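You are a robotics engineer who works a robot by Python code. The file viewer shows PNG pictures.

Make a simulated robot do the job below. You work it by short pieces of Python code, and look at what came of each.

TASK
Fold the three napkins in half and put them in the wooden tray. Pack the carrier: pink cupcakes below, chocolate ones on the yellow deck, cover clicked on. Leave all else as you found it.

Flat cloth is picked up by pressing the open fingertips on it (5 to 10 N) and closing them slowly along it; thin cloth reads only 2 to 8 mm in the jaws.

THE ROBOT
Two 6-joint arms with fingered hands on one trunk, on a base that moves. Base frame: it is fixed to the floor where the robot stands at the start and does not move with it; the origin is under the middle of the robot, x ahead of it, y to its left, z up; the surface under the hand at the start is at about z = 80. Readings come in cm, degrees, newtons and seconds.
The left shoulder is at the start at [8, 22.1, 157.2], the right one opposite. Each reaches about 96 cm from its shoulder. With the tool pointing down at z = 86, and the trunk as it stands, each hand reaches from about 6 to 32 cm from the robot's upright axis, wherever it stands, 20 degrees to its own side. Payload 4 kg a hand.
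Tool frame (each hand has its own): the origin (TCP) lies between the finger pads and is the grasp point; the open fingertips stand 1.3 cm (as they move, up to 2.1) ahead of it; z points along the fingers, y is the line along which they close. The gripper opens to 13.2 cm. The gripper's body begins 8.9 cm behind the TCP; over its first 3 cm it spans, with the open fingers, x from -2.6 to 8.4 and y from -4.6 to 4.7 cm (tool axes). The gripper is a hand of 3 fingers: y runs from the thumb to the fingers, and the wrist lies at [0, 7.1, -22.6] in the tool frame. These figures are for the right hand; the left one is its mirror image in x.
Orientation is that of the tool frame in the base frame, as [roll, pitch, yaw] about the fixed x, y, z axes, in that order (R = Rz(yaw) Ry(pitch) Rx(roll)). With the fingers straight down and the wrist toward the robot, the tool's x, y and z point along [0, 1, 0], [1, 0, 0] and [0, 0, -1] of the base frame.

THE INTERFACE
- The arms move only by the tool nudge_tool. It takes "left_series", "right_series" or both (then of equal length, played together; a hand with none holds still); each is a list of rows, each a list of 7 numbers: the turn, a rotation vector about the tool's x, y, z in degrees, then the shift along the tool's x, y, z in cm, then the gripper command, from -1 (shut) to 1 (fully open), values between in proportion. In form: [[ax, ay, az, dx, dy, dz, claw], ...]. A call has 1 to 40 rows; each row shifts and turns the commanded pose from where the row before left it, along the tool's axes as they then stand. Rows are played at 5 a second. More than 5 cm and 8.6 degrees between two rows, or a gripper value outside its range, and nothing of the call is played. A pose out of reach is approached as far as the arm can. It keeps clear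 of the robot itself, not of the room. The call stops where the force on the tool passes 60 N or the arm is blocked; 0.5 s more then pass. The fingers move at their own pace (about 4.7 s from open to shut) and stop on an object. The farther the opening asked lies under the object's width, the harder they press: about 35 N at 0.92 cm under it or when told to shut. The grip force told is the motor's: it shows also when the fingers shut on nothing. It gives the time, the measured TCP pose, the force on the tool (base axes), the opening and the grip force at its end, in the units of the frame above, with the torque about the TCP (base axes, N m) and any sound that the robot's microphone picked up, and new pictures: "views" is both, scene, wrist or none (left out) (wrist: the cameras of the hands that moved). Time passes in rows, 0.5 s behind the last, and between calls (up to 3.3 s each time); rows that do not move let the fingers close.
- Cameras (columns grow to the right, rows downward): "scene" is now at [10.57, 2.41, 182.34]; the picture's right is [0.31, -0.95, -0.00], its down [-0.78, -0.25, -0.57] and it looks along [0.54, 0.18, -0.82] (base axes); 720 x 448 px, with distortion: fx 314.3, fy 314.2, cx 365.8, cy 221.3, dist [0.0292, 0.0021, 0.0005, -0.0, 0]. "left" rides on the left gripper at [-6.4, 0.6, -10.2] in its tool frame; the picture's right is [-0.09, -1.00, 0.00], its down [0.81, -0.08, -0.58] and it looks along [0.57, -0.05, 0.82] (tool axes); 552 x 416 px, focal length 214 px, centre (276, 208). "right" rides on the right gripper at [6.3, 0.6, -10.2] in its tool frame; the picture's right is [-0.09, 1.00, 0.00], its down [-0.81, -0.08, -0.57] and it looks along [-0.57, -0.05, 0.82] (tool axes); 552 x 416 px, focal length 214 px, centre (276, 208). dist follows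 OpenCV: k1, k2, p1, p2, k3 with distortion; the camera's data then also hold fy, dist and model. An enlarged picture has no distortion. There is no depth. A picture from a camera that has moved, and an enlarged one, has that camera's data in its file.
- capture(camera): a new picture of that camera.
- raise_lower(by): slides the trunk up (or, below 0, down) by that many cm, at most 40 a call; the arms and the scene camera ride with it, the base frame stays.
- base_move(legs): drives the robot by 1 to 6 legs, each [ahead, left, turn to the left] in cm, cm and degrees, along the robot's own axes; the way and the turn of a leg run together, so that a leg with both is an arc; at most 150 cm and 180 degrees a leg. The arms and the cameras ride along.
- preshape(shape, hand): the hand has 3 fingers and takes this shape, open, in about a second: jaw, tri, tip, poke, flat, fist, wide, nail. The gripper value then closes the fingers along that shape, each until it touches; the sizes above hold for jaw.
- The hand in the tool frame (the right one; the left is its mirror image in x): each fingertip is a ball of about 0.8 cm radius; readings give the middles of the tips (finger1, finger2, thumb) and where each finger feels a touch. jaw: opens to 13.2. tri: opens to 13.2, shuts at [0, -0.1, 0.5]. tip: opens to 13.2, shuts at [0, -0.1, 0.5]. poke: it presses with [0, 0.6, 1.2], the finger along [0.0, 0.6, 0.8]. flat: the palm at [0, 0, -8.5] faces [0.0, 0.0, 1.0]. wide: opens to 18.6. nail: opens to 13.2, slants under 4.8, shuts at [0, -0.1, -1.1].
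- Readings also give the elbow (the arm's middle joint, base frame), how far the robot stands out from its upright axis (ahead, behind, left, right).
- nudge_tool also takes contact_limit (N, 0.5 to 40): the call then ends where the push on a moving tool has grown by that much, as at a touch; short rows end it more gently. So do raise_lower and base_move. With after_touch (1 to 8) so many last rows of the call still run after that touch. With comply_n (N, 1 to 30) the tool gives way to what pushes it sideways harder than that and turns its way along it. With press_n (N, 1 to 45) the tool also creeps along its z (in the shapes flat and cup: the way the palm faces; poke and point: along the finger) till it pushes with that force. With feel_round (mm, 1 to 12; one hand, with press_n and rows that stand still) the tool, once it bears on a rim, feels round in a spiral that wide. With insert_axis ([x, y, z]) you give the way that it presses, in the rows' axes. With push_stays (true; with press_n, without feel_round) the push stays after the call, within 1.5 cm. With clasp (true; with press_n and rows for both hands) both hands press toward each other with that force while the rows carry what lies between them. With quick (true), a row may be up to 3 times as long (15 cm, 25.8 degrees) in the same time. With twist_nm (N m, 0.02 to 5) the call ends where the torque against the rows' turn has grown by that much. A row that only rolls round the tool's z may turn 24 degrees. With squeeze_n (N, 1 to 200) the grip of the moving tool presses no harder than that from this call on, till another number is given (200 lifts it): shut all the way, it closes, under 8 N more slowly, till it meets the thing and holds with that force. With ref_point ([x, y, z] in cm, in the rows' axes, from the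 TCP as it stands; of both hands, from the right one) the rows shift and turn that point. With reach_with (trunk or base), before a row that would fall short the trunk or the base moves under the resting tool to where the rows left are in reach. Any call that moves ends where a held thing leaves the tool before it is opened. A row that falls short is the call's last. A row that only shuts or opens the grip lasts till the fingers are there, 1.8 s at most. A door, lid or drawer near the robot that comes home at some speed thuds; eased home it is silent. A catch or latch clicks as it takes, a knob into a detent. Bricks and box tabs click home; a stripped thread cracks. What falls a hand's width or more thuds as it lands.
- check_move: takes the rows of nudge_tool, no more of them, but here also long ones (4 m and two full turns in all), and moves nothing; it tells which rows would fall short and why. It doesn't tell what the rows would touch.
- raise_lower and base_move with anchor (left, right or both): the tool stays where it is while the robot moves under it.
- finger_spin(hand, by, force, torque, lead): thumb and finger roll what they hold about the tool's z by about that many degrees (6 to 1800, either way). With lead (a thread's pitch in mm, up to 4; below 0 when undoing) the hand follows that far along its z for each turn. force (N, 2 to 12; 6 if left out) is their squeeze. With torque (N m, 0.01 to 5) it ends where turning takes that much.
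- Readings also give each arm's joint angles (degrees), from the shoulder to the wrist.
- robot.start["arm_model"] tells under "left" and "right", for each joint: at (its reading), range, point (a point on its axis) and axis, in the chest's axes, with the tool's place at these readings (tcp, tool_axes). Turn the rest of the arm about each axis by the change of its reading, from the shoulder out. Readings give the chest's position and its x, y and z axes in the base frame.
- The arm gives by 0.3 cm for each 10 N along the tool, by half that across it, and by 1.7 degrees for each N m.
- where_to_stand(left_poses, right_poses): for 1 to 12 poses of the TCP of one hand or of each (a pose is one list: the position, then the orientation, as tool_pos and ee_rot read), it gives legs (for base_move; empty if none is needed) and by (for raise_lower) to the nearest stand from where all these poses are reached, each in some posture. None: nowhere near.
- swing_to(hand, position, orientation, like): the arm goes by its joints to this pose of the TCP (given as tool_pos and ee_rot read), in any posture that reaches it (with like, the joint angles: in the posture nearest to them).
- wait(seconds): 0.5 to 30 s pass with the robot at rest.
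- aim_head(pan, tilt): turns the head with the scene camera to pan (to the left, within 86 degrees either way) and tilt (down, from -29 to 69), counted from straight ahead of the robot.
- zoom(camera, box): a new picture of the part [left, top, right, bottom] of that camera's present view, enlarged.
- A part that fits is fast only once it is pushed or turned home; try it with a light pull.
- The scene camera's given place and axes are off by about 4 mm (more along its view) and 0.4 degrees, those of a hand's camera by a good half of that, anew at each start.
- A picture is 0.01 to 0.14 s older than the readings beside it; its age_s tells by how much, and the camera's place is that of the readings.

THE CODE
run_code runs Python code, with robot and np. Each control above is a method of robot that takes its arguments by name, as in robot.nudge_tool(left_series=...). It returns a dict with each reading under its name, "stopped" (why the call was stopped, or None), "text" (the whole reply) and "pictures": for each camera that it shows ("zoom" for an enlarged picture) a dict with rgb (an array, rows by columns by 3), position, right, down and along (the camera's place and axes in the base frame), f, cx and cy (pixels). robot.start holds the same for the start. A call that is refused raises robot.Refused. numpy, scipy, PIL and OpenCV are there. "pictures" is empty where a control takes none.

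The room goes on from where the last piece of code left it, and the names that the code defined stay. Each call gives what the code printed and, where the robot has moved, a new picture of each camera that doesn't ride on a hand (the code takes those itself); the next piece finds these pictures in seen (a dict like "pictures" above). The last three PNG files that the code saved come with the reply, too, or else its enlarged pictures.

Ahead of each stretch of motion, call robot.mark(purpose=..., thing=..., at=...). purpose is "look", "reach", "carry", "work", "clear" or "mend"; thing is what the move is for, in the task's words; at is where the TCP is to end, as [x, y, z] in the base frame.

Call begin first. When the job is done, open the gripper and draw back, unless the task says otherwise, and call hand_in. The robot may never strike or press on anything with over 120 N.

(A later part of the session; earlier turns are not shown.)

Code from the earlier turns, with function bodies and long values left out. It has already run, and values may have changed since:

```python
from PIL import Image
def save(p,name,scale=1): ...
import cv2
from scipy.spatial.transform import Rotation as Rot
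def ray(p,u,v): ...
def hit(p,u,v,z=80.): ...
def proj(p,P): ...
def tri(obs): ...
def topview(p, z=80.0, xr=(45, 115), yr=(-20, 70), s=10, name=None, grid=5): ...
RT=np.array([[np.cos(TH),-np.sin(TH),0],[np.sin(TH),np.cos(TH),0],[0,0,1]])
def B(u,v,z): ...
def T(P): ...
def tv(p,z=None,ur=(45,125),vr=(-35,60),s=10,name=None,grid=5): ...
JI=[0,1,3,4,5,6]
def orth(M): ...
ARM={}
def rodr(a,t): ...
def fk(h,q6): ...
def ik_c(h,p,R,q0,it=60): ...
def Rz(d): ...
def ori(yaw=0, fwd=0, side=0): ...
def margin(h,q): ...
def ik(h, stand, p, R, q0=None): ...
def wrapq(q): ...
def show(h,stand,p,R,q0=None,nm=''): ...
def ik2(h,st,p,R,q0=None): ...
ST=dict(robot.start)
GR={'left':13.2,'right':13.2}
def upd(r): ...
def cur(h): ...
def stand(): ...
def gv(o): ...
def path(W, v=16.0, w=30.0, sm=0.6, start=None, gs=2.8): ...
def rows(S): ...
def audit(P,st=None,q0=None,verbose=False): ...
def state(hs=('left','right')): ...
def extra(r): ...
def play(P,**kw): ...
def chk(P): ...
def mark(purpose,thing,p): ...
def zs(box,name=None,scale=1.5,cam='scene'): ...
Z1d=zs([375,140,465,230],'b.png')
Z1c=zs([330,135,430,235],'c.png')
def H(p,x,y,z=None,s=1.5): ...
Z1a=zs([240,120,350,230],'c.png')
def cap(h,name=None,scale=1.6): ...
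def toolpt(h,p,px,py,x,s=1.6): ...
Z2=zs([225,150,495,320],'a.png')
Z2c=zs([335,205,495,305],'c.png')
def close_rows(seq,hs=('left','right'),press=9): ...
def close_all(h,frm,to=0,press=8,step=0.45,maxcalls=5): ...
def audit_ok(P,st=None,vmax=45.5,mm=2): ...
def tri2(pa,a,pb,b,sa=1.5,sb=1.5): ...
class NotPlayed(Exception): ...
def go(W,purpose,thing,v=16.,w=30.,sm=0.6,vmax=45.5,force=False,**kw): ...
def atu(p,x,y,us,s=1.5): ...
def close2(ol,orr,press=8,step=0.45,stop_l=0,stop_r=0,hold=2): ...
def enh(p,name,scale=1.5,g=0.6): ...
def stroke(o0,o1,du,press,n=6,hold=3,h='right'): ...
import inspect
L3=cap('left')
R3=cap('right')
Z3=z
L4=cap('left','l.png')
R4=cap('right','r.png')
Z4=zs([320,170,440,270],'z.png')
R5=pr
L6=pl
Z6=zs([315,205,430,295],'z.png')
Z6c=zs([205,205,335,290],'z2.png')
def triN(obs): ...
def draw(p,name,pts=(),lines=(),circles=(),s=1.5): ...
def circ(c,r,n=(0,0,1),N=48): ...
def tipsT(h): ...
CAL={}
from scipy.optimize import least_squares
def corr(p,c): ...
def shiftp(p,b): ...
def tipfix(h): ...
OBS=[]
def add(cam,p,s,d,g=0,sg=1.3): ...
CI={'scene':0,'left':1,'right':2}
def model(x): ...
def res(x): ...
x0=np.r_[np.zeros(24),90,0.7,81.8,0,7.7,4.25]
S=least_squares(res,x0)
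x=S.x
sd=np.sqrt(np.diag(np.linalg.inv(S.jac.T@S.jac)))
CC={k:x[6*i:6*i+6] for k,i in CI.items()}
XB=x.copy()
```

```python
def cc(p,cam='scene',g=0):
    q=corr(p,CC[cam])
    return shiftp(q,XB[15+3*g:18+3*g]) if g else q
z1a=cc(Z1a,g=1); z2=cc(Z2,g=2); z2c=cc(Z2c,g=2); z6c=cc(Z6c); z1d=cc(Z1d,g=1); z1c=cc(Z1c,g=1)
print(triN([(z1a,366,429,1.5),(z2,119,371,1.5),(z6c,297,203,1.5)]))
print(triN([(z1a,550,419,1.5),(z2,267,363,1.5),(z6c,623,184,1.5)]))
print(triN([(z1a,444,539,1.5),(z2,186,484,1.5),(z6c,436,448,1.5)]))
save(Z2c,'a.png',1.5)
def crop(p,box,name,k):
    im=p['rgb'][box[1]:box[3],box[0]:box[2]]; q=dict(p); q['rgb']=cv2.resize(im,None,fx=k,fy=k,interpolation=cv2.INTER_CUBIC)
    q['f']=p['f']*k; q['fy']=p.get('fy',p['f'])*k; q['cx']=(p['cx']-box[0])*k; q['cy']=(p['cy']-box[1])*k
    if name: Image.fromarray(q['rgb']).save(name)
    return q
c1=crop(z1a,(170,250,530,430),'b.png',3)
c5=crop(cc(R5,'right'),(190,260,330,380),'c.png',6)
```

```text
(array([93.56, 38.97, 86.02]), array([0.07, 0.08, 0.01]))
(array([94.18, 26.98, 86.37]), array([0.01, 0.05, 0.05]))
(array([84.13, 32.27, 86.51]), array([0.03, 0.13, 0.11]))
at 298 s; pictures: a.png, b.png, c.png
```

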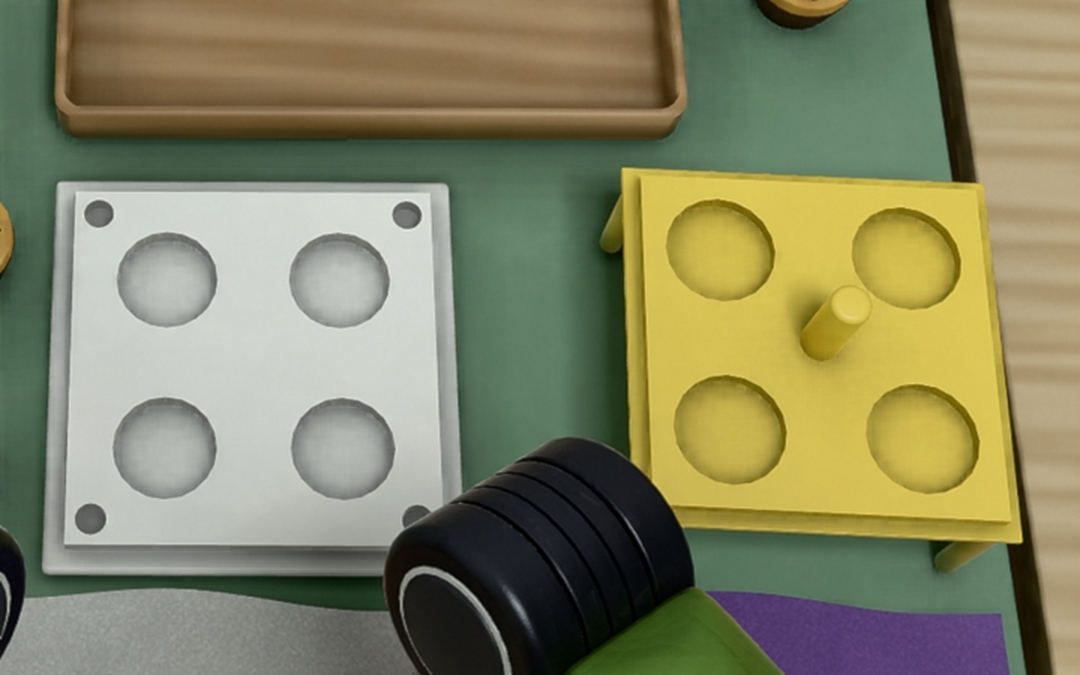

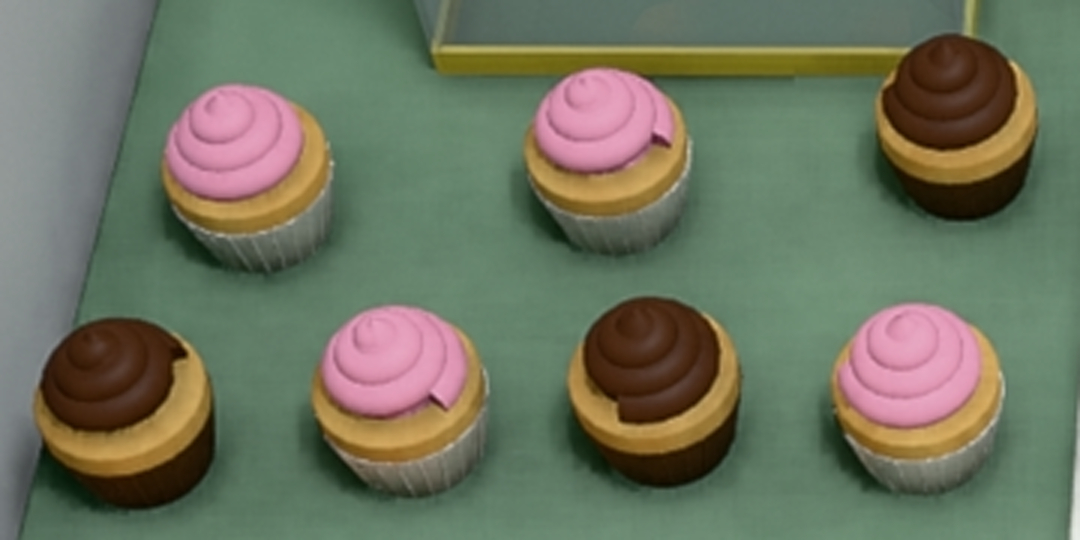

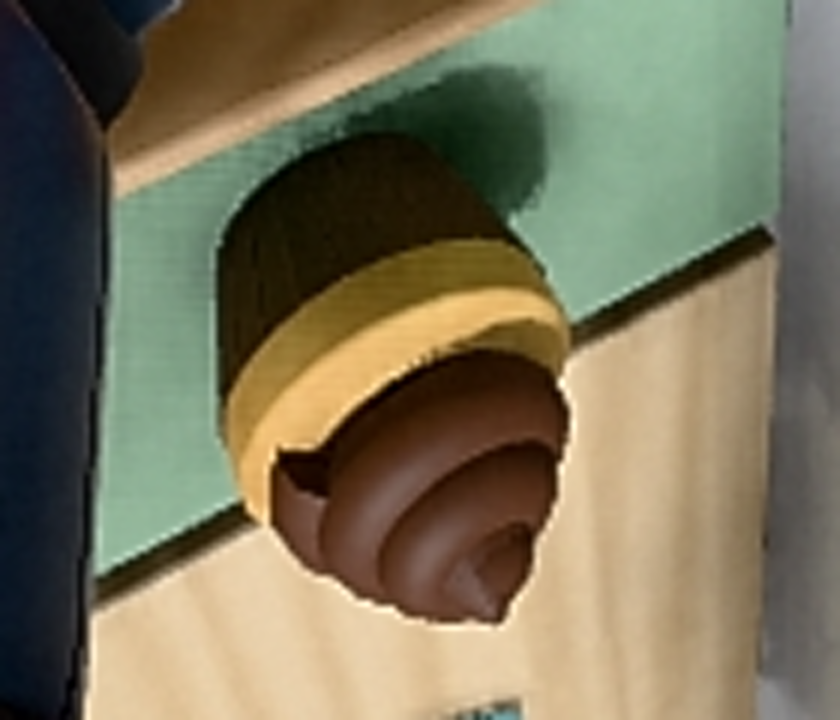

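```python
CUP={'p1':(84.3,15.6),'c1':(84.6,24.4),'p2':(84.1,32.4),'c2':(83.6,40.8),'c3':(95.6,15.3),'p3':(94.2,27),'p4':(93.6,39),'c4':(111.5,-28.3)}
def notgreen(p):
    im=cv2.GaussianBlur(p['rgb'].astype(np.float32),(0,0),0.7); r,g,b=im[...,0],im[...,1],im[...,2]
    return (g-r)/(g+r+10)
def hullpts(p,c,g,frost=False):
    r0,r1,h1,r2,h2=g
    if frost: P=np.vstack([circ((c[0],c[1],80+h2),2.55),circ((c[0],c[1],80+h2+0.9),2.6),circ((c[0],c[1],86.6),0.9)])
    else: P=np.vstack([circ((c[0],c[1],80),r0),circ((c[0],c[1],80+h1),r1),circ((c[0],c[1],80+h2),r2)])
    q=proj(p,P@RT.T).astype(np.float32); return cv2.convexHull(q)
from scipy.ndimage import map_coordinates
def edges(p,c,g):
    G=notgreen(p); Hh=hullpts(p,c,g); F=hullpts(p,c,g,True); c0=Hh[:,0].mean(0); R=np.sqrt(cv2.contourArea(Hh)/np.pi); out=[]
    for a in np.linspace(0,2*np.pi,60,endpoint=False):
        d=np.array([np.cos(a),np.sin(a)]); t=np.arange(0.6*R,1.45*R,0.2); Q=c0+np.outer(t,d)
        if Q.min()<1 or Q[:,0].max()>G.shape[1]-2 or Q[:,1].max()>G.shape[0]-2: continue
        s=map_coordinates(G,[Q[:,1]-0.5,Q[:,0]-0.5],order=1)
        if s[-3:].min()<0.08: continue
        k=np.where(s<0.05)[0]
        if len(k)==0: continue
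        q=Q[k[-1]]
        if cv2.pointPolygonTest(F,(float(q[0]),float(q[1])),True)>-0.5: continue
        out.append(q)
    return np.array(out)
g0=[2.1,2.8,3.0,2.75,3.9]
VIEWS=[(z1a,['p1','c1','p2','c2','c3','p3','p4']),(z2,['p2','c2','c3','p3','p4','c4']),(z6c,['p2','c2','p3','p4']),(z1d,['c4']),(cc(R5,'right'),['c4']),(cc(CAL['right'][0],'right'),['c4']),(cc(L3,'left'),['p1']),(cc(L4,'left'),['p1'])]
keys=list(CUP)
for it in range(2):
    E=[(p,k,edges(p,CUP[k],g0)) for p,ks in VIEWS for k in ks]
    def res2(x):
        r=[]
        for p,k,e in E:
            c=x[5+2*keys.index(k):7+2*keys.index(k)]; Hh=hullpts(p,c,x[:5]); sc=np.linalg.norm(B(c[0],c[1],82)-p['position'])/p['f']
            r+=[cv2.pointPolygonTest(Hh,(float(q[0]),float(q[1])),True)*sc for q in e]
        return np.array(r+list((x[:5]-[2.1,2.8,3.0,2.75,3.9])*0.1))
    x0=np.r_[g0,np.ravel([CUP[k] for k in keys])]
    def jac(x):
        f0=res2(x); return np.stack([(res2(x+0.01*e)-f0)/0.01 for e in np.eye(len(x))],1)
    S=least_squares(res2,x0,jac=jac,loss='cauchy',f_scale=0.08,max_nfev=25); g0=list(S.x[:5])
    for i,k in enumerate(keys): CUP[k]=tuple(S.x[5+2*i:7+2*i].round(2))
    print(np.round(g0,2),CUP,np.median(np.abs(S.fun)),[len(e) for _,_,e in E])
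def cupl(c,z0=80): return [circ((c[0],c[1],z0),g0[0]),circ((c[0],c[1],z0+g0[2]),g0[1]),circ((c[0],c[1],z0+g0[4]),g0[3])]
draw(c1,'a.png',lines=sum([cupl(CUP[k]) for k in keys[:7]],[]),pts=[(*CUP[k],86.5) for k in keys],s=1)
draw(c5,'b.png',lines=cupl(CUP['c4']),pts=[(*CUP['c4'],86.5)],s=1);
```

```text
[1.93 2.75 2.55 2.76 3.86] {'p1': (np.float64(84.45), np.float64(15.87)), 'c1': (np.float64(84.62), np.float64(24.25)), 'p2': (np.float64(84.19), np.float64(32.36)), 'c2': (np.float64(83.7), np.float64(41.09)), 'c3': (np.float64(95.79), np.float64(15.39)), 'p3': (np.float64(94.3), np.float64(27.0)), 'p4': (np.float64(93.57), np.float64(38.97)), 'c4': (np.float64(111.13), np.float64(-28.04))} 0.03288059812617391 [38, 38, 39, 30, 39, 43, 38, 37, 35, 42, 37, 36, 35, 26, 34, 36, 36, 37, 24, 35, 36, 15]
[1.92 2.73 2.49 2.78 3.59] {'p1': (np.float64(84.45), np.float64(15.87)), 'c1': (np.float64(84.61), np.float64(24.25)), 'p2': (np.float64(84.19), np.float64(32.36)), 'c2': (np.float64(83.7), np.float64(41.08)), 'c3': (np.float64(95.79), np.float64(15.39)), 'p3': (np.float64(94.3), np.float64(27.0)), 'p4': (np.float64(93.57), np.float64(38.97)), 'c4': (np.float64(111.12), np.float64(-28.03))} 0.03174074485427188 [38, 38, 38, 32, 38, 42, 38, 37, 34, 37, 37, 36, 36, 26, 34, 35, 36, 39, 21, 37, 35, 21]
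at 298 s; pictures: a.png, b.png
```

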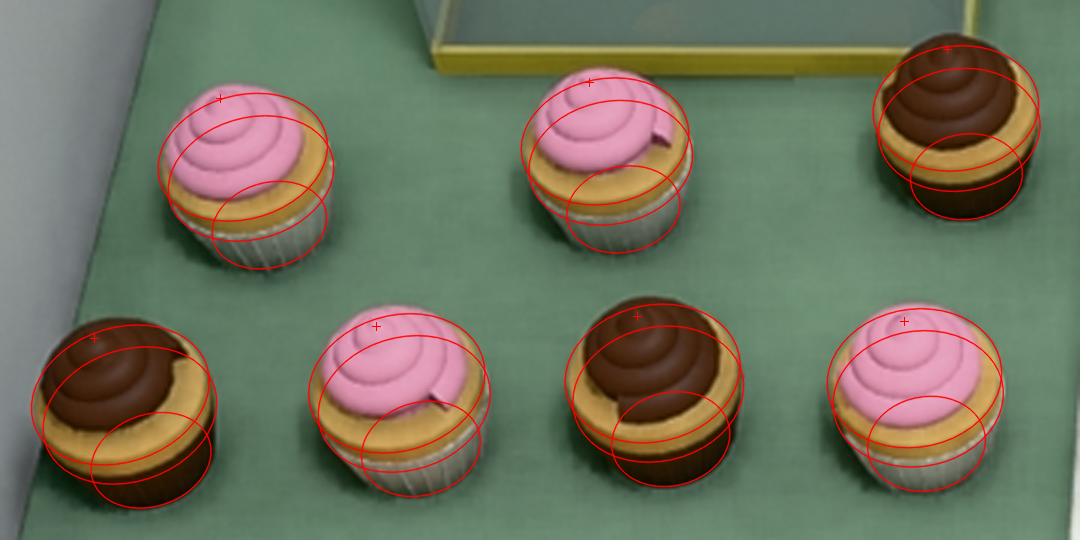

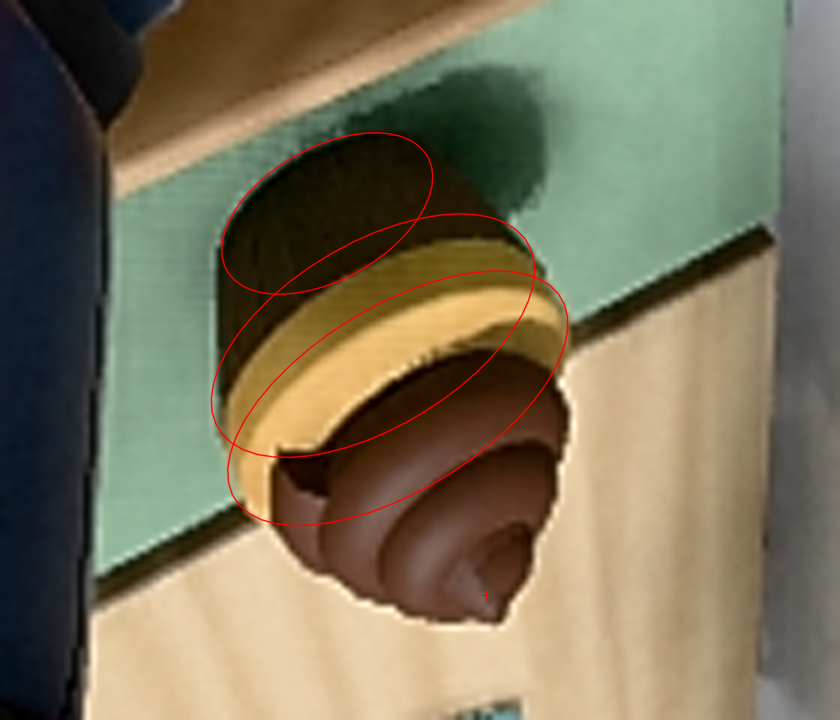

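```python
g0=[1.92,2.73,3.0,2.72,3.9]
D1={'wFL':(508,344),'wFR':(671,349),'wNL':(516,470),'wNR':(685,477),'ptop':(611,343),'tFL':(439,292),'tFR':(735,302),'tNL':(446,528),'tNR':(762,537),'bFL':(424,294),'bNR':(775,558),'lFL':(421,403),'lNR':(724,637),'pbase':(596,408)}
D2={'wFL':(720,249),'wFR':(906,258),'wNL':(730,429),'wNR':(923,439),'ptop':(851,304),'tFL':(640,177),'tFR':(976,190),'tNR':(1008,520),'bFL':(622,168),'bNR':(1022,543),'lFL':(611,242),'lNR':(946,560),'pbase':(821,340)}
DK={}
for k in D2: DK[k],e=triN([(z1d,*D1[k],1.5),(z2c,*D2[k],1.5)]); print(k,DK[k],e)
print('legs',[H(z1d,*q,z=80.2).round(2) for q in [(430,626),(724,637)]],[H(cc(Z6),*q,z=80.2).round(2) for q in [(962,174),(976,541)]])
C1={'tFL':(465,45),'tFR':(738,45),'tNL':(419,237),'tNR':(717,237),'knob':(578,96),'bNL':(471,400),'bFR':(758,215)}
C2={'tFL':(181,32),'tFR':(412,32),'tNL':(150,238),'tNR':(399,237),'knob':(277,107),'bNL':(203,315),'bFR':(431,131)}
for k in C1: print(k,triN([(z1a,*C1[k],1.5),(z2,*C2[k],1.5)]))
Z6k=zs([235,125,335,225],'a.png'); 
Z6l=zs([200,270,330,416],'b.png',cam='left')
```

```text
wFL [ 93.22 -20.44  89.12] [0. 0.]
wFR [ 92.76 -28.9   89.27] [0. 0.]
wNL [ 84.67 -20.06  89.23] [0. 0.]
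wNR [ 84.25 -28.54  89.24] [0.02 0.02]
ptop [ 88.83 -24.53  94.15] [0.03 0.03]
tFL [ 96.71 -17.02  89.31] [0.02 0.02]
tFR [ 96.23 -32.73  89.09] [0.06 0.06]
tNR [ 80.74 -31.92  88.89] [0.01 0.01]
bFL [ 97.63 -16.42  88.17] [0.01 0.01]
bNR [ 79.85 -32.57  88.36] [0. 0.]
lFL [ 97.   -17.17  79.89] [0.13 0.13]
lNR [ 80.91 -31.99  79.93] [0.07 0.07]
pbase [ 88.85 -24.58  89.12] [0.01 0.01]
legs [array([ 81.36, -16.43,  80.2 ]), array([ 80.71, -31.84,  80.2 ])] [array([ 96.91, -17.26,  80.2 ]), array([ 81.42, -16.58,  80.2 ])]
tFL (array([118.74,  34.1 ,  96.94]), array([0.01, 0.01]))
tFR (array([118.87,  15.41,  96.9 ]), array([0., 0.]))
tNL (array([100.28,  34.16,  96.69]), array([0.04, 0.04]))
tNR (array([100.53,  15.44,  96.53]), array([0., 0.]))
knob (array([109.71,  24.77, 100.07]), array([0.02, 0.02]))
bNL (array([100.55,  34.26,  81.06]), array([0., 0.]))
bFR (array([119.07,  15.43,  81.15]), array([0.05, 0.05]))
at 298 s; pictures: a.png, b.png
```

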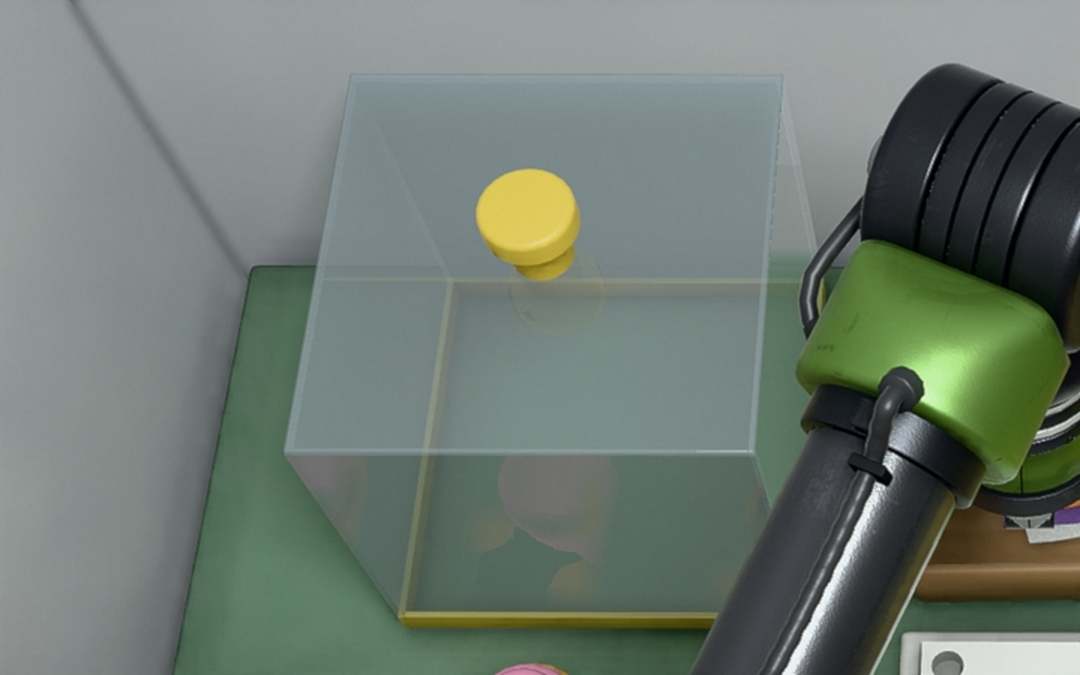

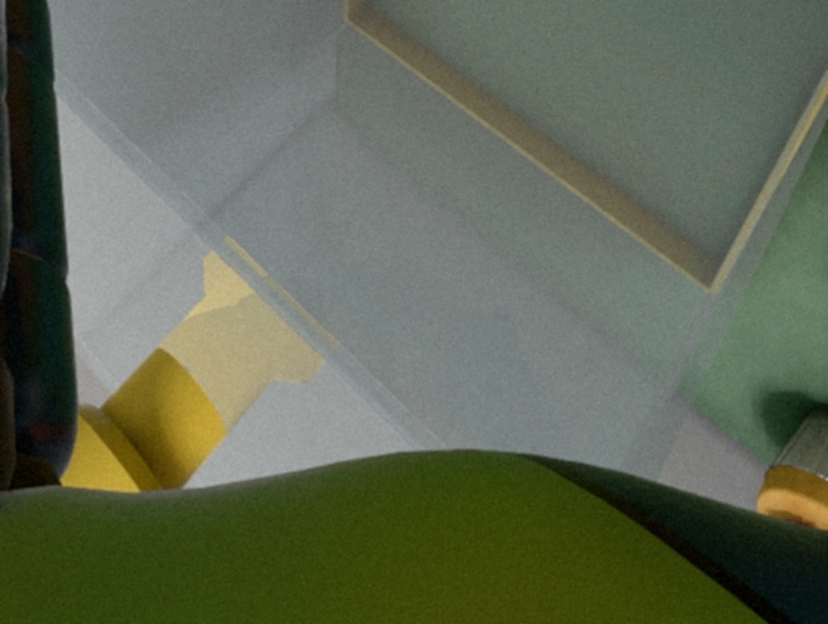

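```python
def oriL(yaw,lam=0,pit=0):
    # lam: lean about tool y, fingers toward tool +x ; pit: lean about tool x, fingers toward tool +y
    return Rz(yaw)@ori(0,pit,lam)
CB=np.array([89.94,0.9]); WELL={k:CB+4.24*np.array(s) for k,s in {'FL':(1,1),'FR':(1,-1),'NL':(-1,1),'NR':(-1,-1)}.items()}
def test(h,st,p,R,q0=None):
    q,e,pts=ik2(h,st,p,R,q0 if q0 is not None else [0,20,70,0,-90,0])
    m=margin(h,q).min(); return (m if e<0.3 else -99),max(pts[2][1]+8,pts[4][1]+6.5),q,pts
print(ARM['left'].keys()); print([ (j['range']) for j in robot.start['arm_model']['left']['joints']] if 'joints' in robot.start['arm_model']['left'] else robot.start['arm_model']['left'])
for st in [(49.6,2.3,0.2,146.9),(49.6,2.3,0.2,155),(56,2.3,0.2,155)]:
    print('STAND',st)
    for nm,p in [(k,(*CUP[k],83.2)) for k in ['p1','p2','c2','c3','p4']]+[(k,(*WELL[k],84)) for k in WELL]+[('d'+k,(*WELL[k],92.2)) for k in WELL]:
        s=nm.ljust(4)
        for yw,lam in [(-45,0),(-45,15),(-90,0),(-135,0),(-135,15),(45,0),(45,-15),(0,0)]:
            m,v,q,_=test('left',st,p,oriL(yw,lam)); s+=' |%d,%d: %3.0f v%2.0f'%(yw,lam,m,v)
        print(s)
```

```text
dict_keys(['at', 'pt', 'ax', 'tcp', 'R', 'rng'])
{'at': [0.02, 36.71, 0.0, 56.61, 0.03, -104.5, -0.03], 'range': [[-107.0, 107.0], [-66.0, 124.0], [0.0, 0.0], [2.0, 147.0], [-164.0, 164.0], [-115.0, 115.0], [-172.0, 172.0]], 'point': [[7.4, 21.95, 10.42], [7.44, 21.96, 0.06], [14.2, 21.97, -8.94], [33.0, 21.99, -27.65], [44.15, 21.99, -30.76], [67.37, 22.0, -29.34], [66.03, 22.0, -36.21]], 'axis': [[-0.0036, -0.0008, 1.0], [0.0003, -1.0, -0.0008], [0.0, 0.0, 0.0], [0.0003, -1.0, -0.0008], [-0.9981, -0.0002, -0.0614], [0.0002, -1.0, -0.0003], [0.1904, -0.0003, 0.9817]], 'slides': [False, False, False, False, False, False, False], 'tcp': [72.13,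 22.0, -52.49], 'tool_axes': [[0.0002, 1.0, 0.0002], [0.8744, -0.0003, 0.4851], [0.4851, 0.0001, -0.8744]]}
STAND (49.6, 2.3, 0.2, 146.9)
p1   |-45,0: -12 v32 |-45,15: -10 v33 |-90,0:   6 v34 |-135,0:  35 v36 |-135,15:  36 v38 |45,0:   1 v32 |45,-15:   7 v32 |0,0: -14 v32
p2   |-45,0:   0 v34 |-45,15:   7 v33 |-90,0:  27 v32 |-135,0:  36 v34 |-135,15:  24 v38 |45,0: -12 v44 |45,-15: -10 v48 |0,0: -14 v39
c2   |-45,0:   9 v43 |-45,15:  18 v38 |-90,0:  38 v41 |-135,0:  13 v43 |-135,15:  -6 v47 |45,0: -14 v53 |45,-15: -13 v57 |0,0: -10 v48
c3   |-45,0:  -7 v29 |-45,15:  -5 v28 |-90,0:  11 v29 |-135,0:  39 v31 |-135,15:  48 v33 |45,0:   2 v31 |45,-15:   8 v32 |0,0: -11 v30
p4   |-45,0:   6 v40 |-45,15:  13 v36 |-90,0:  32 v38 |-135,0:  26 v40 |-135,15:  16 v45 |45,0: -10 v50 |45,-15:  -8 v55 |0,0: -10 v45
FL   |-45,0: -10 v25 |-45,15:  -9 v24 |-90,0:   4 v26 |-135,0:  29 v29 |-135,15:  42 v32 |45,0:   9 v29 |45,-15:  16 v31 |0,0:  -8 v27
FR   |-45,0:  -7 v20 |-45,15:  -6 v19 |-90,0:   3 v21 |-135,0:  26 v24 |-135,15:  36 v28 |45,0:  16 v26 |45,-15:  24 v29 |0,0:  -2 v22
NL   |-45,0: -15 v28 |-45,15: -14 v28 |-90,0:  -2 v29 |-135,0:  23 v33 |-135,15:  36 v37 |45,0:  10 v31 |45,-15:  19 v33 |0,0: -10 v29
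NR   |-45,0: -13 v23 |-45,15: -13 v22 |-90,0:  -4 v24 |-135,0:  18 v27 |-135,15:  29 v32 |45,0:  17 v29 |45,-15:  27 v32 |0,0:  -5 v26
dFL  |-45,0: -24 v25 |-45,15: -22 v25 |-90,0:  -7 v26 |-135,0:  19 v29 |-135,15:  31 v32 |45,0:  -2 v29 |45,-15:   6 v31 |0,0: -21 v27
dFR  |-45,0: -22 v21 |-45,15: -21 v19 |-90,0:  -9 v21 |-135,0:  15 v24 |-135,15:  26 v28 |45,0:   6 v26 |45,-15:  14 v29 |0,0: -15 v23
dNL  |-45,0: -28 v28 |-45,15: -27 v28 |-90,0: -13 v29 |-135,0:  13 v32 |-135,15:  26 v37 |45,0:  -1 v31 |45,-15:   9 v33 |0,0: -23 v29
dNR  |-45,0: -27 v24 |-45,15: -27 v22 |-90,0: -16 v24 |-135,0:   8 v27 |-135,15:  19 v32 |45,0:   7 v29 |45,-15:  17 v32 |0,0: -17 v26
STAND (49.6, 2.3, 0.2, 155)
p1   |-45,0:   2 v31 |-45,15:   3 v32 |-90,0:  17 v33 |-135,0:  45 v35 |-135,15:  43 v37 |45,0:  13 v32 |45,-15:  18 v32 |0,0:  -0 v32
p2   |-45,0:  12 v34 |-45,15:  17 v32 |-90,0:  37 v32 |-135,0:  45 v34 |-135,15:  26 v38 |45,0:   2 v44 |45,-15:   3 v48 |0,0:  -0 v39
c2   |-45,0:  20 v43 |-45,15:  28 v38 |-90,0:  48 v41 |-135,0:  19 v43 |-135,15:  -5 v47 |45,0:  -0 v53 |45,-15:   1 v57 |0,0:   3 v48
c3   |-45,0:   8 v28 |-45,15:   9 v27 |-90,0:  23 v28 |-135,0:  50 v31 |-135,15:  59 v33 |45,0:  15 v31 |45,-15:  19 v32 |0,0:   5 v29
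p4   |-45,0:  19 v40 |-45,15:  24 v36 |-90,0:  43 v38 |-135,0:  34 v40 |-135,15:  17 v45 |45,0:   6 v50 |45,-15:   7 v55 |0,0:   6 v45
FL   |-45,0:   6 v23 |-45,15:   7 v22 |-90,0:  17 v24 |-135,0:  40 v28 |-135,15:  53 v31 |45,0:  21 v28 |45,-15:  27 v30 |0,0:   8 v25
FR   |-45,0:  12 v16 |-45,15:   8 v13 |-90,0:  20 v18 |-135,0:  38 v22 |-135,15:  47 v27 |45,0:  29 v24 |45,-15:  36 v28 |0,0:  17 v20
NL   |-45,0:  -0 v27 |-45,15:   0 v26 |-90,0:  10 v28 |-135,0:  34 v32 |-135,15:  46 v35 |45,0:  21 v31 |45,-15:  29 v33 |0,0:   3 v28
NR   |-45,0:   3 v22 |-45,15:   4 v20 |-90,0:  10 v22 |-135,0:  30 v26 |-135,15:  39 v31 |45,0:  28 v28 |45,-15:  38 v31 |0,0:   9 v24
dFL  |-45,0: -10 v25 |-45,15:  -9 v24 |-90,0:   4 v26 |-135,0:  29 v29 |-135,15:  42 v32 |45,0:   9 v29 |45,-15:  16 v31 |0,0:  -9 v27
dFR  |-45,0:  -7 v20 |-45,15:  -6 v19 |-90,0:   3 v21 |-135,0:  26 v24 |-135,15:  36 v28 |45,0:  16 v26 |45,-15:  24 v29 |0,0:  -2 v22
dNL  |-45,0: -15 v28 |-45,15: -14 v28 |-90,0:  -2 v29 |-135,0:  23 v33 |-135,15:  36 v37 |45,0:  10 v31 |45,-15:  19 v33 |0,0: -10 v29
dNR  |-45,0: -13 v23 |-45,15: -13 v22 |-90,0:  -4 v24 |-135,0:  18 v27 |-135,15:  29 v32 |45,0:  17 v29 |45,-15:  27 v32 |0,0:  -5 v26
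STAND (56, 2.3, 0.2, 155)
p1   |-45,0:   0 v34 |-45,15:   1 v35 |-90,0:  14 v36 |-135,0:  40 v39 |-135,15:  36 v42 |45,0:  14 v33 |45,-15:  19 v32 |0,0:   0 v33
p2   |-45,0:  14 v34 |-45,15:  19 v33 |-90,0:  39 v32 |-135,0:  37 v34 |-135,15:   6 v38 |45,0:   1 v44 |45,-15:   1 v48 |0,0:   0 v39
c2   |-45,0:  23 v43 |-45,15:  32 v38 |-90,0:  46 v41 |-135,0:   5 v43 |-135,15:  16 v47 |45,0:  -1 v53 |45,-15:  -2 v57 |0,0:   4 v48
c3   |-45,0:   3 v30 |-45,15:   5 v30 |-90,0:  20 v31 |-135,0:  47 v33 |-135,15:  50 v35 |45,0:  13 v32 |45,-15:  18 v32 |0,0:   1 v30
p4   |-45,0:  18 v40 |-45,15:  24 v36 |-90,0:  44 v38 |-135,0:  29 v40 |-135,15:   5 v45 |45,0:   1 v50 |45,-15:   2 v55 |0,0:   3 v45
FL   |-45,0:   1 v26 |-45,15:   1 v25 |-90,0:  12 v27 |-135,0:  35 v31 |-135,15:  48 v34 |45,0:  21 v30 |45,-15:  28 v32 |0,0:   4 v28
FR   |-45,0:   5 v21 |-45,15:   6 v19 |-90,0:  12 v21 |-135,0:  31 v25 |-135,15:  41 v30 |45,0:  28 v27 |45,-15:  37 v30 |0,0:  10 v23
NL   |-45,0:  -3 v30 |-45,15:  -3 v29 |-90,0:   6 v31 |-135,0:  28 v35 |-135,15:  39 v39 |45,0:  23 v33 |45,-15:  33 v35 |0,0:   4 v31
NR   |-45,0:  -0 v24 |-45,15:  -0 v22 |-90,0:   5 v25 |-135,0:  24 v28 |-135,15:  33 v33 |45,0:  31 v31 |45,-15:  42 v34 |0,0:   9 v27
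dFL  |-45,0: -14 v27 |-45,15: -13 v27 |-90,0:  -1 v28 |-135,0:  25 v32 |-135,15:  38 v36 |45,0:   9 v31 |45,-15:  18 v33 |0,0: -10 v29
dFR  |-45,0: -12 v23 |-45,15: -12 v21 |-90,0:  -3 v23 |-135,0:  20 v27 |-135,15:  31 v31 |45,0:  17 v28 |45,-15:  26 v31 |0,0:  -5 v25
dNL  |-45,0: -17 v31 |-45,15: -17 v31 |-90,0:  -6 v32 |-135,0:  18 v36 |-135,15:  30 v41 |45,0:  13 v34 |45,-15:  23 v36 |0,0:  -9 v32
dNR  |-45,0: -15 v26 |-45,15: -16 v24 |-90,0:  -9 v26 |-135,0:  13 v30 |-135,15:  22 v35 |45,0:  20 v32 |45,-15:  32 v35 |0,0:  -4 v28
at 298 s; pictures: none, as the robot has not moved
```

```python
def hand_spheres(h,o):
    a=o/2+0.85; sx=1 if h=='right' else -1; S=[]
    dj=a+1.3-(o-5.8)*0.12; kn=5.4+(o-5.8)*(0.3 if o>5.8 else 0.12)
    for x,sg,k in ((1.2,1,0),(-1.2,1,0),(0,-1,0.4)):
        ch=[np.array([x,sg*a,0.47,0.8]),np.array([x,sg*dj,-1.3,1.0]),np.array([x,sg*(kn+k),-4.9,1.15]),np.array([x,sg*3.6,-9.5,1.3])]
        for i,n in ((0,2),(1,3),(2,3)):
            for t in np.arange(n)/n: S.append(ch[i]*(1-t)+ch[i+1]*t)
    S+=[[0,0,-11.5,3.0],[0,0,-13.5,4.7],[0,0,-17,4.3],[0,3.5,-20,4.8],[0,7.1,-22.6,6.5],[7.0*sx,0.6,-11,1.9],[4.8*sx,0.6,-12.3,1.5]]
    return np.array(S,float)
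def sd_box(P,lo,hi):
    lo=np.array(lo,float);hi=np.array(hi,float); d=np.abs(P-(lo+hi)/2)-(hi-lo)/2
    return np.linalg.norm(np.maximum(d,0),axis=1)+np.minimum(d.max(1),0)
def sd_cyl(P,c,r,z0,z1):
    d=np.stack([np.hypot(P[:,0]-c[0],P[:,1]-c[1])-r,np.abs(P[:,2]-(z0+z1)/2)-(z1-z0)/2],1)
    return np.linalg.norm(np.maximum(d,0),axis=1)+np.minimum(d.max(1),0)
def sd_cup(P,c):
    z=c[2]; return np.min([sd_cyl(P,c,2.3,z,z+1.5),sd_cyl(P,c,2.75,z+1.5,z+3.9),sd_cyl(P,c,2.4,z+3.9,z+4.9),sd_cyl(P,c,1.7,z+4.9,z+5.8),sd_cyl(P,c,0.9,z+5.8,z+6.8)],0)
OBJ={k:np.array([*CUP[k],80.]) for k in CUP}; OBJ['deck']=np.array([88.8,-24.5,80.]); OBJ['cover']=np.array([109.7,24.8,80.])
def env(P,O,ign=()):
    D={'table':sd_box(P,(52.3,-120,76),(121,45,80)),'wall':47.3-P[:,1],'back':123.4-P[:,0],'tray':sd_box(P,(102.4,-21.3,80),(121,10.5,83.6)),'base':sd_box(P,(80,-9,80),(99.9,10.8,81.85)),
       'towel':sd_box(P,(108,-90,86),(123,-35.5,128))}
    for k,c in O.items():
        if k=='deck':
            D[k]=np.minimum(sd_box(P,c+[-8.9,-8.9,7.8],c+[8.9,8.9,9.2]),np.min([sd_cyl(P,c[:2]+[a,b],0.7,c[2],c[2]+8) for a in(-7.7,7.7) for b in(-7.7,7.7)],0)); D['post']=sd_cyl(P,c,0.85,c[2]+9,c[2]+14.2)
        elif k=='cover': D[k]=sd_box(P,c+[-9.4,-9.4,0],c+[9.4,9.4,16.8]); D['knob']=np.minimum(sd_cyl(P,c,1.0,c[2]+16.8,c[2]+19),sd_cyl(P,c,1.7,c[2]+18.9,c[2]+20.1))
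        else: D[k]=sd_cup(P,c)
    return {k:v for k,v in D.items() if k not in ign}
def body(h,p,R,o,pts=None):
    S=hand_spheres(h,o); P=np.array(p)+S[:,:3]@R.T; r=S[:,3]
    if pts is not None:
        A=np.array([pts[2]*(1-t)+pts[4]*t for t in np.linspace(0,0.85,8)]); P=np.vstack([P,A]); r=np.r_[r,[8,7,6,4.5,4.5,4.5,5,6]]
    return P,r
def clr(h,p,R,o,O,ign=(),pts=None):
    P,r=body(h,p,R,o,pts); D=env(P,O,ign); k=min(D,key=lambda k:(D[k]-r).min()); return round((D[k]-r).min(),1),k
st=(54,2.3,0.2,158)
def scan(h,st,p,o,O,ign,yaws,lams=(0,),pit=0):
    for lam in lams:
        s='  lam%3d'%lam
        for yw in yaws:
            R=oriL(yw,lam,pit); m,v,q,pts=test(h,st,p,R); c=clr(h,p,R,o,O,ign,pts); s+=' |%d m%.0f %.1f%s'%(yw,m,c[0],c[1][:3])
        print(s)
for k in ['p1','p2','p3','p4','c1','c2','c3']:
    print(k); scan('left',st,OBJ[k]+[0,0,3.3],7.2,OBJ,(k,'table'),(-30,-45,-60,-75,-90,-105,-120,-135),(0,12))
print('c4'); scan('right',st,OBJ['c4']+[0,0,3.3],7.2,OBJ,('c4','table'),(0,30,45,60,90,120,135),(0,-12,-24))
for p in [(88.8,-24.5,92.5),(88.8,-24.5,102),(89.9,0.9,102),(89.9,0.9,93.3)]:
    print('deck',p); scan('right',st,p,3,OBJ,('post',),(0,45,60,75,90,105,120,135),(0,-12))
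for p in [(109.7,24.8,98.6),(109.7,24.8,116),(89.9,0.9,116),(89.9,0.9,99.4)]:
    print('cover',p); scan('left',st,p,3,OBJ,('knob','cover'),(0,-45,-90,-105,-120,-135,-150),(0,12,24))
```

```text
p1
  lam  0 |-30 m4 1.3bas |-45 m6 0.7bas |-60 m9 0.4bas |-75 m14 -0.1c1 |-90 m20 -0.6c1 |-105 m27 -0.1c1 |-120 m36 0.4bas |-135 m46 0.7bas
  lam 12 |-30 m4 1.3bas |-45 m7 0.6bas |-60 m11 0.2bas |-75 m17 0.1c1 |-90 m24 -0.6c1 |-105 m34 -0.3c1 |-120 m44 0.6bas |-135 m41 0.8bas
p2
  lam  0 |-30 m12 2.0c1 |-45 m17 0.7c1 |-60 m24 -0.4c1 |-75 m32 -1.0c1 |-90 m42 -0.8c1 |-105 m45 -0.9c1 |-120 m43 -0.0c1 |-135 m41 1.2c1
  lam 12 |-30 m14 1.8c1 |-45 m21 0.3c1 |-60 m30 -0.6c1 |-75 m41 -1.0c1 |-90 m42 -0.8c1 |-105 m40 -0.7c1 |-120 m39 0.1c1 |-135 m26 1.3c1
p3
  lam  0 |-30 m10 -0.8cov |-45 m14 -0.1cov |-60 m19 0.9cov |-75 m26 1.3cov |-90 m34 1.3cov |-105 m44 1.3cov |-120 m54 1.3cov |-135 m55 0.5cov
  lam 12 |-30 m11 -0.3cov |-45 m17 0.4cov |-60 m24 1.4cov |-75 m32 2.3c3 |-90 m43 2.4c3 |-105 m54 2.7c3 |-120 m52 2.1c1 |-135 m51 1.0c1
p4
  lam  0 |-30 m17 1.3cov |-45 m23 1.2cov |-60 m30 1.7cov |-75 m38 1.2wal |-90 m48 1.0wal |-105 m58 1.2wal |-120 m56 1.8wal |-135 m34 1.9wal
  lam 12 |-30 m20 1.3c2 |-45 m27 1.5cov |-60 m36 2.2cov |-75 m47 1.4wal |-90 m56 1.0wal |-105 m55 0.9wal |-120 m50 1.3wal |-135 m15 0.4wal
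c1
  lam  0 |-30 m7 2.5p3 |-45 m10 1.2p1 |-60 m15 0.0p1 |-75 m22 -0.7p1 |-90 m30 -0.8p2 |-105 m39 -0.7p1 |-120 m45 -0.1p1 |-135 m42 1.0p1
  lam 12 |-30 m8 2.4p1 |-45 m12 0.9p1 |-60 m19 -0.3p1 |-75 m27 -0.8p1 |-90 m37 -0.9p2 |-105 m41 -0.6p1 |-120 m39 0.1p1 |-135 m38 1.2p1
c2
  lam  0 |-30 m19 0.8p4 |-45 m26 0.7wal |-60 m35 -0.3wal |-75 m44 -0.9wal |-90 m50 -1.2wal |-105 m48 -0.9wal |-120 m42 -0.3wal |-135 m12 -0.2wal
  lam 12 |-30 m24 1.1p4 |-45 m33 0.8p2 |-60 m44 -0.3p2 |-75 m46 -0.7wal |-90 m44 -1.2wal |-105 m44 -1.2wal |-120 m19 -0.8wal |-135 m6 -1.7wal
c3
  lam  0 |-30 m8 -0.2cov |-45 m10 -0.2cov |-60 m14 -0.2cov |-75 m19 -0.2cov |-90 m25 -0.2cov |-105 m33 -0.2cov |-120 m42 -0.2cov |-135 m52 -1.0cov
  lam 12 |-30 m9 0.3cov |-45 m11 0.2bas |-60 m16 -0.0bas |-75 m22 -0.1bas |-90 m31 -0.0bas |-105 m40 0.1bas |-120 m52 0.4bas |-135 m56 -0.3cov
c4
  lam  0 |0 m-99 -1.3bac |30 m-99 -0.4bac |45 m-99 0.8bac |60 m-99 0.6tra |90 m17 0.1tow |120 m40 0.6tra |135 m46 1.2tra
  lam-12 |0 m-99 -1.3bac |30 m-99 1.8tra |45 m-99 0.9tra |60 m17 0.4tra |90 m43 0.1tow |120 m51 0.4tow |135 m53 0.7tow
  lam-24 |0 m-99 -1.3bac |30 m-99 1.5tra |45 m-99 0.7tra |60 m34 0.2tra |90 m51 0.1tow |120 m56 -0.1tow |135 m40 -1.2tow
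deck (88.8, -24.5, 92.5)
  lam  0 |0 m-12 2.0dec |45 m-0 2.0dec |60 m7 2.0dec |75 m15 2.0dec |90 m24 2.0dec |105 m35 2.0dec |120 m41 2.0dec |135 m39 2.0dec
  lam-12 |0 m-12 1.8dec |45 m4 1.8dec |60 m13 1.8dec |75 m23 1.8dec |90 m35 1.8dec |105 m39 1.8dec |120 m38 1.8dec |135 m37 1.8dec
deck (88.8, -24.5, 102)
  lam  0 |0 m-28 9.9tow |45 m-14 11.5dec |60 m-6 11.5dec |75 m3 11.5dec |90 m12 11.5dec |105 m22 11.5dec |120 m24 11.5dec |135 m22 11.5dec
  lam-12 |0 m-27 11.3dec |45 m-9 11.3dec |60 m0 11.3dec |75 m11 11.3dec |90 m23 11.3dec |105 m22 11.3dec |120 m21 11.3dec |135 m20 11.3dec
deck (89.9, 0.9, 102)
  lam  0 |0 m-20 15.1cov |45 m-27 14.2cov |60 m-24 14.2cov |75 m-19 14.2cov |90 m-12 14.4cov |105 m-5 15.0cov |120 m4 15.7cov |135 m13 16.3cov
  lam-12 |0 m-23 14.8cov |45 m-26 14.0cov |60 m-22 14.3cov |75 m-16 14.4cov |90 m-8 14.7cov |105 m1 15.3cov |120 m12 15.8cov |135 m23 16.3cov
deck (89.9, 0.9, 93.3)
  lam  0 |0 m-7 10.2bas |45 m-12 10.2bas |60 m-10 10.2bas |75 m-6 10.2bas |90 m-0 10.2bas |105 m7 10.2bas |120 m15 10.2bas |135 m24 10.2bas
  lam-12 |0 m-9 9.9bas |45 m-12 9.9bas |60 m-8 9.9bas |75 m-3 9.9bas |90 m4 9.9bas |105 m13 9.9bas |120 m23 9.9bas |135 m34 9.9bas
cover (109.7, 24.8, 98.6)
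  lam  0 |0 m-11 0.1bac |-45 m-3 2.2bac |-90 m18 7.2bac |-105 m26 9.0bac |-120 m35 9.0bac |-135 m44 8.7bac |-150 m31 7.8bac
  lam 12 |0 m-11 0.1bac |-45 m-1 5.5bac |-90 m25 11.6bac |-105 m35 11.7bac |-120 m45 10.7bac |-135 m48 9.4bac |-150 m28 8.3bac
  lam 24 |0 m-10 0.1bac |-45 m3 8.7bac |-90 m34 11.6bac |-105 m46 12.1bac |-120 m51 11.2bac |-135 m48 10.1bac |-150 m22 8.8bac
cover (109.7, 24.8, 116)
  lam  0 |0 m-39 0.1bac |-45 m-26 2.2bac |-90 m-2 7.2bac |-105 m6 9.0bac |-120 m13 9.0bac |-135 m20 8.7bac |-150 m20 7.8bac
  lam 12 |0 m-39 0.1bac |-45 m-22 5.5bac |-90 m4 11.6bac |-105 m13 11.7bac |-120 m21 10.7bac |-135 m27 9.4bac |-150 m22 8.3bac
  lam 24 |0 m-38 0.1bac |-45 m-17 8.7bac |-90 m13 11.6bac |-105 m23 12.1bac |-120 m27 11.2bac |-135 m27 10.1bac |-150 m24 8.8bac
cover (89.9, 0.9, 116)
  lam  0 |0 m-36 19.9bac |-45 m-48 22.0bac |-90 m-30 23.3wal |-105 m-22 22.6wal |-120 m-14 21.7wal |-135 m-6 20.5wal |-150 m3 19.2wal
  lam 12 |0 m-40 19.9bac |-45 m-47 24.4wal |-90 m-25 21.7wal |-105 m-16 20.2wal |-120 m-7 18.6wal |-135 m3 17.0wal |-150 m12 15.6wal
  lam 24 |0 m-44 19.9bac |-45 m-45 25.0wal |-90 m-20 19.6wal |-105 m-9 17.2wal |-120 m2 14.8wal |-135 m13 12.9wal |-150 m10 11.7wal
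cover (89.9, 0.9, 99.4)
  lam  0 |0 m-14 16.3bas |-45 m-22 16.2dec |-90 m-10 16.0dec |-105 m-3 15.9dec |-120 m6 15.9dec |-135 m15 16.2dec |-150 m24 15.4wal
  lam 12 |0 m-17 16.0bas |-45 m-21 15.9dec |-90 m-5 15.8dec |-105 m3 16.0bas |-120 m13 14.9wal |-135 m24 13.2wal |-150 m35 11.9wal
  lam 24 |0 m-19 15.8bas |-45 m-21 15.6dec |-90 m-1 15.6dec |-105 m9 13.8wal |-120 m21 11.5wal |-135 m35 9.7wal |-150 m34 8.8wal
at 298 s; pictures: none, as the robot has not moved
```

```python
def zat(p,x,y,uv,s=1.5):
    o,d=ray(p,x/s,y/s); o=T(o); d=RT.T@d; t=((np.array(uv)-o[:2])@d[:2])/(d[:2]@d[:2]); return (o+t*d).round(2)
a=H(z1c,260,585,z=81.84); print(a,zat(z1c,260,594,a[:2]))
a=H(z1c,347,378,z=81.84); print(a,zat(z1c,347,388,a[:2]))
a=H(z1d,516,433,z=89.2); print(a,zat(z1d,516,445,a[:2]))
c=crop(z1c,(150,220,400,420),'a.png',4); c_=crop(z1d,(270,180,530,440),'b.png',3)
_env0=env
def env(P,O,ign=()):
    D=_env0(P,O,ign)
    if 'base' in D: D['base']=np.minimum(sd_box(P,(80,-9,80),(99.9,10.8,80.85)),sd_box(P,(81,-8,80),(98.85,9.8,81.85)))
    return D
def sweep(P,O=None,ign=(),st=None,carry=None,q0=None):
    O=O or OBJ; st=st or stand(); n=len(next(iter(P.values()))); SP={}; out={}
    for h in ('left','right'):
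        q=np.array(ST[h+'_joint angles'])[JI] if (q0 is None or h not in q0) else q0[h]; S=P.get(h) or [(*cur(h),GR[h])]*n; SP[h]=[]; worst={}; mm=999
        for i,(p,R,g) in enumerate(S):
            if h in P or i==0: q,e,pts=ik(h,st,p,R,q)
            Q,r=body(h,p,R,max(g,5.3) if (carry and h in carry) else g,pts); SP[h].append((Q,r))
            if h not in P: continue
            mm=min(mm,margin(h,q).min() if e<0.3 else -99)
            for k,v in env(Q,O,ign).items():
                if (v-r).min()<worst.get(k,(9,))[0]: worst[k]=(round((v-r).min(),1),i)
            if carry and h in carry:
                C=p+np.vstack([circ((0,0,-3),1.92,N=8),circ((0,0,0),2.75,N=8)])
                for k,v in env(C,O,ign).items():
                    if k not in('table','base','deck') and v.min()<worst.get('*'+k,(9,))[0]: worst['*'+k]=(round(v.min(),1),i)
        if h in P: print(h,'margin %.0f'%mm,{k:(float(v[0]),v[1]) for k,v in sorted(worst.items(),key=lambda x:x[1]) if v[0]<2.5},q.round(0)); out[h]=q
    d=[(np.linalg.norm(a[0][:,None]-b[0][None],axis=2)-a[1][:,None]-b[1][None]).min() for a,b in zip(SP['left'],SP['right'])]
    print('arms apart %.1f at row %d'%(min(d),int(np.argmin(d)))); return out
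def gpos(c,R,dz=3.0): return np.array([c[0],c[1],c[2]+dz])-0.1*R[:,1]*[1,1,0]
st=(stand()[0],stand()[1],0.2,157.9)
s0={h:(cur(h)[0]+[0,0,11],cur(h)[1],GR[h]) for h in('left','right')}
R1=oriL(-135); g=gpos(OBJ['p1'],R1)
W={'left':[((97,11,103),oriL(-40,20,22),5),((88,15.5,98),oriL(-100,10,6),7.2),(g+[0,0,8],R1,7.2)],
   'right':[((99,-22,104),oriL(35,-20,25),3.5),((90,-28,103),oriL(85,-12,8),3.5),((86,-30,100),oriL(120,0),3.5)]}
P=path(W,v=16,w=38,start=s0); sweep(P,st=st); print(len(P['left']))
```

```text
[80.99  9.83 81.84] [80.99  9.89 80.94]
[96.73  5.25 81.84] [96.73  5.29 80.89]
[ 87.11 -20.29  89.2 ] [ 87.07 -20.41  88.27]
left margin -1 {} [-31. -17. 101. -40. -76. -97.]
right margin 4 {} [   9.  -19.  118.  -31.  -73. -127.]
arms apart 1.1 at row 0
23
at 298 s; pictures: a.png, b.png
```

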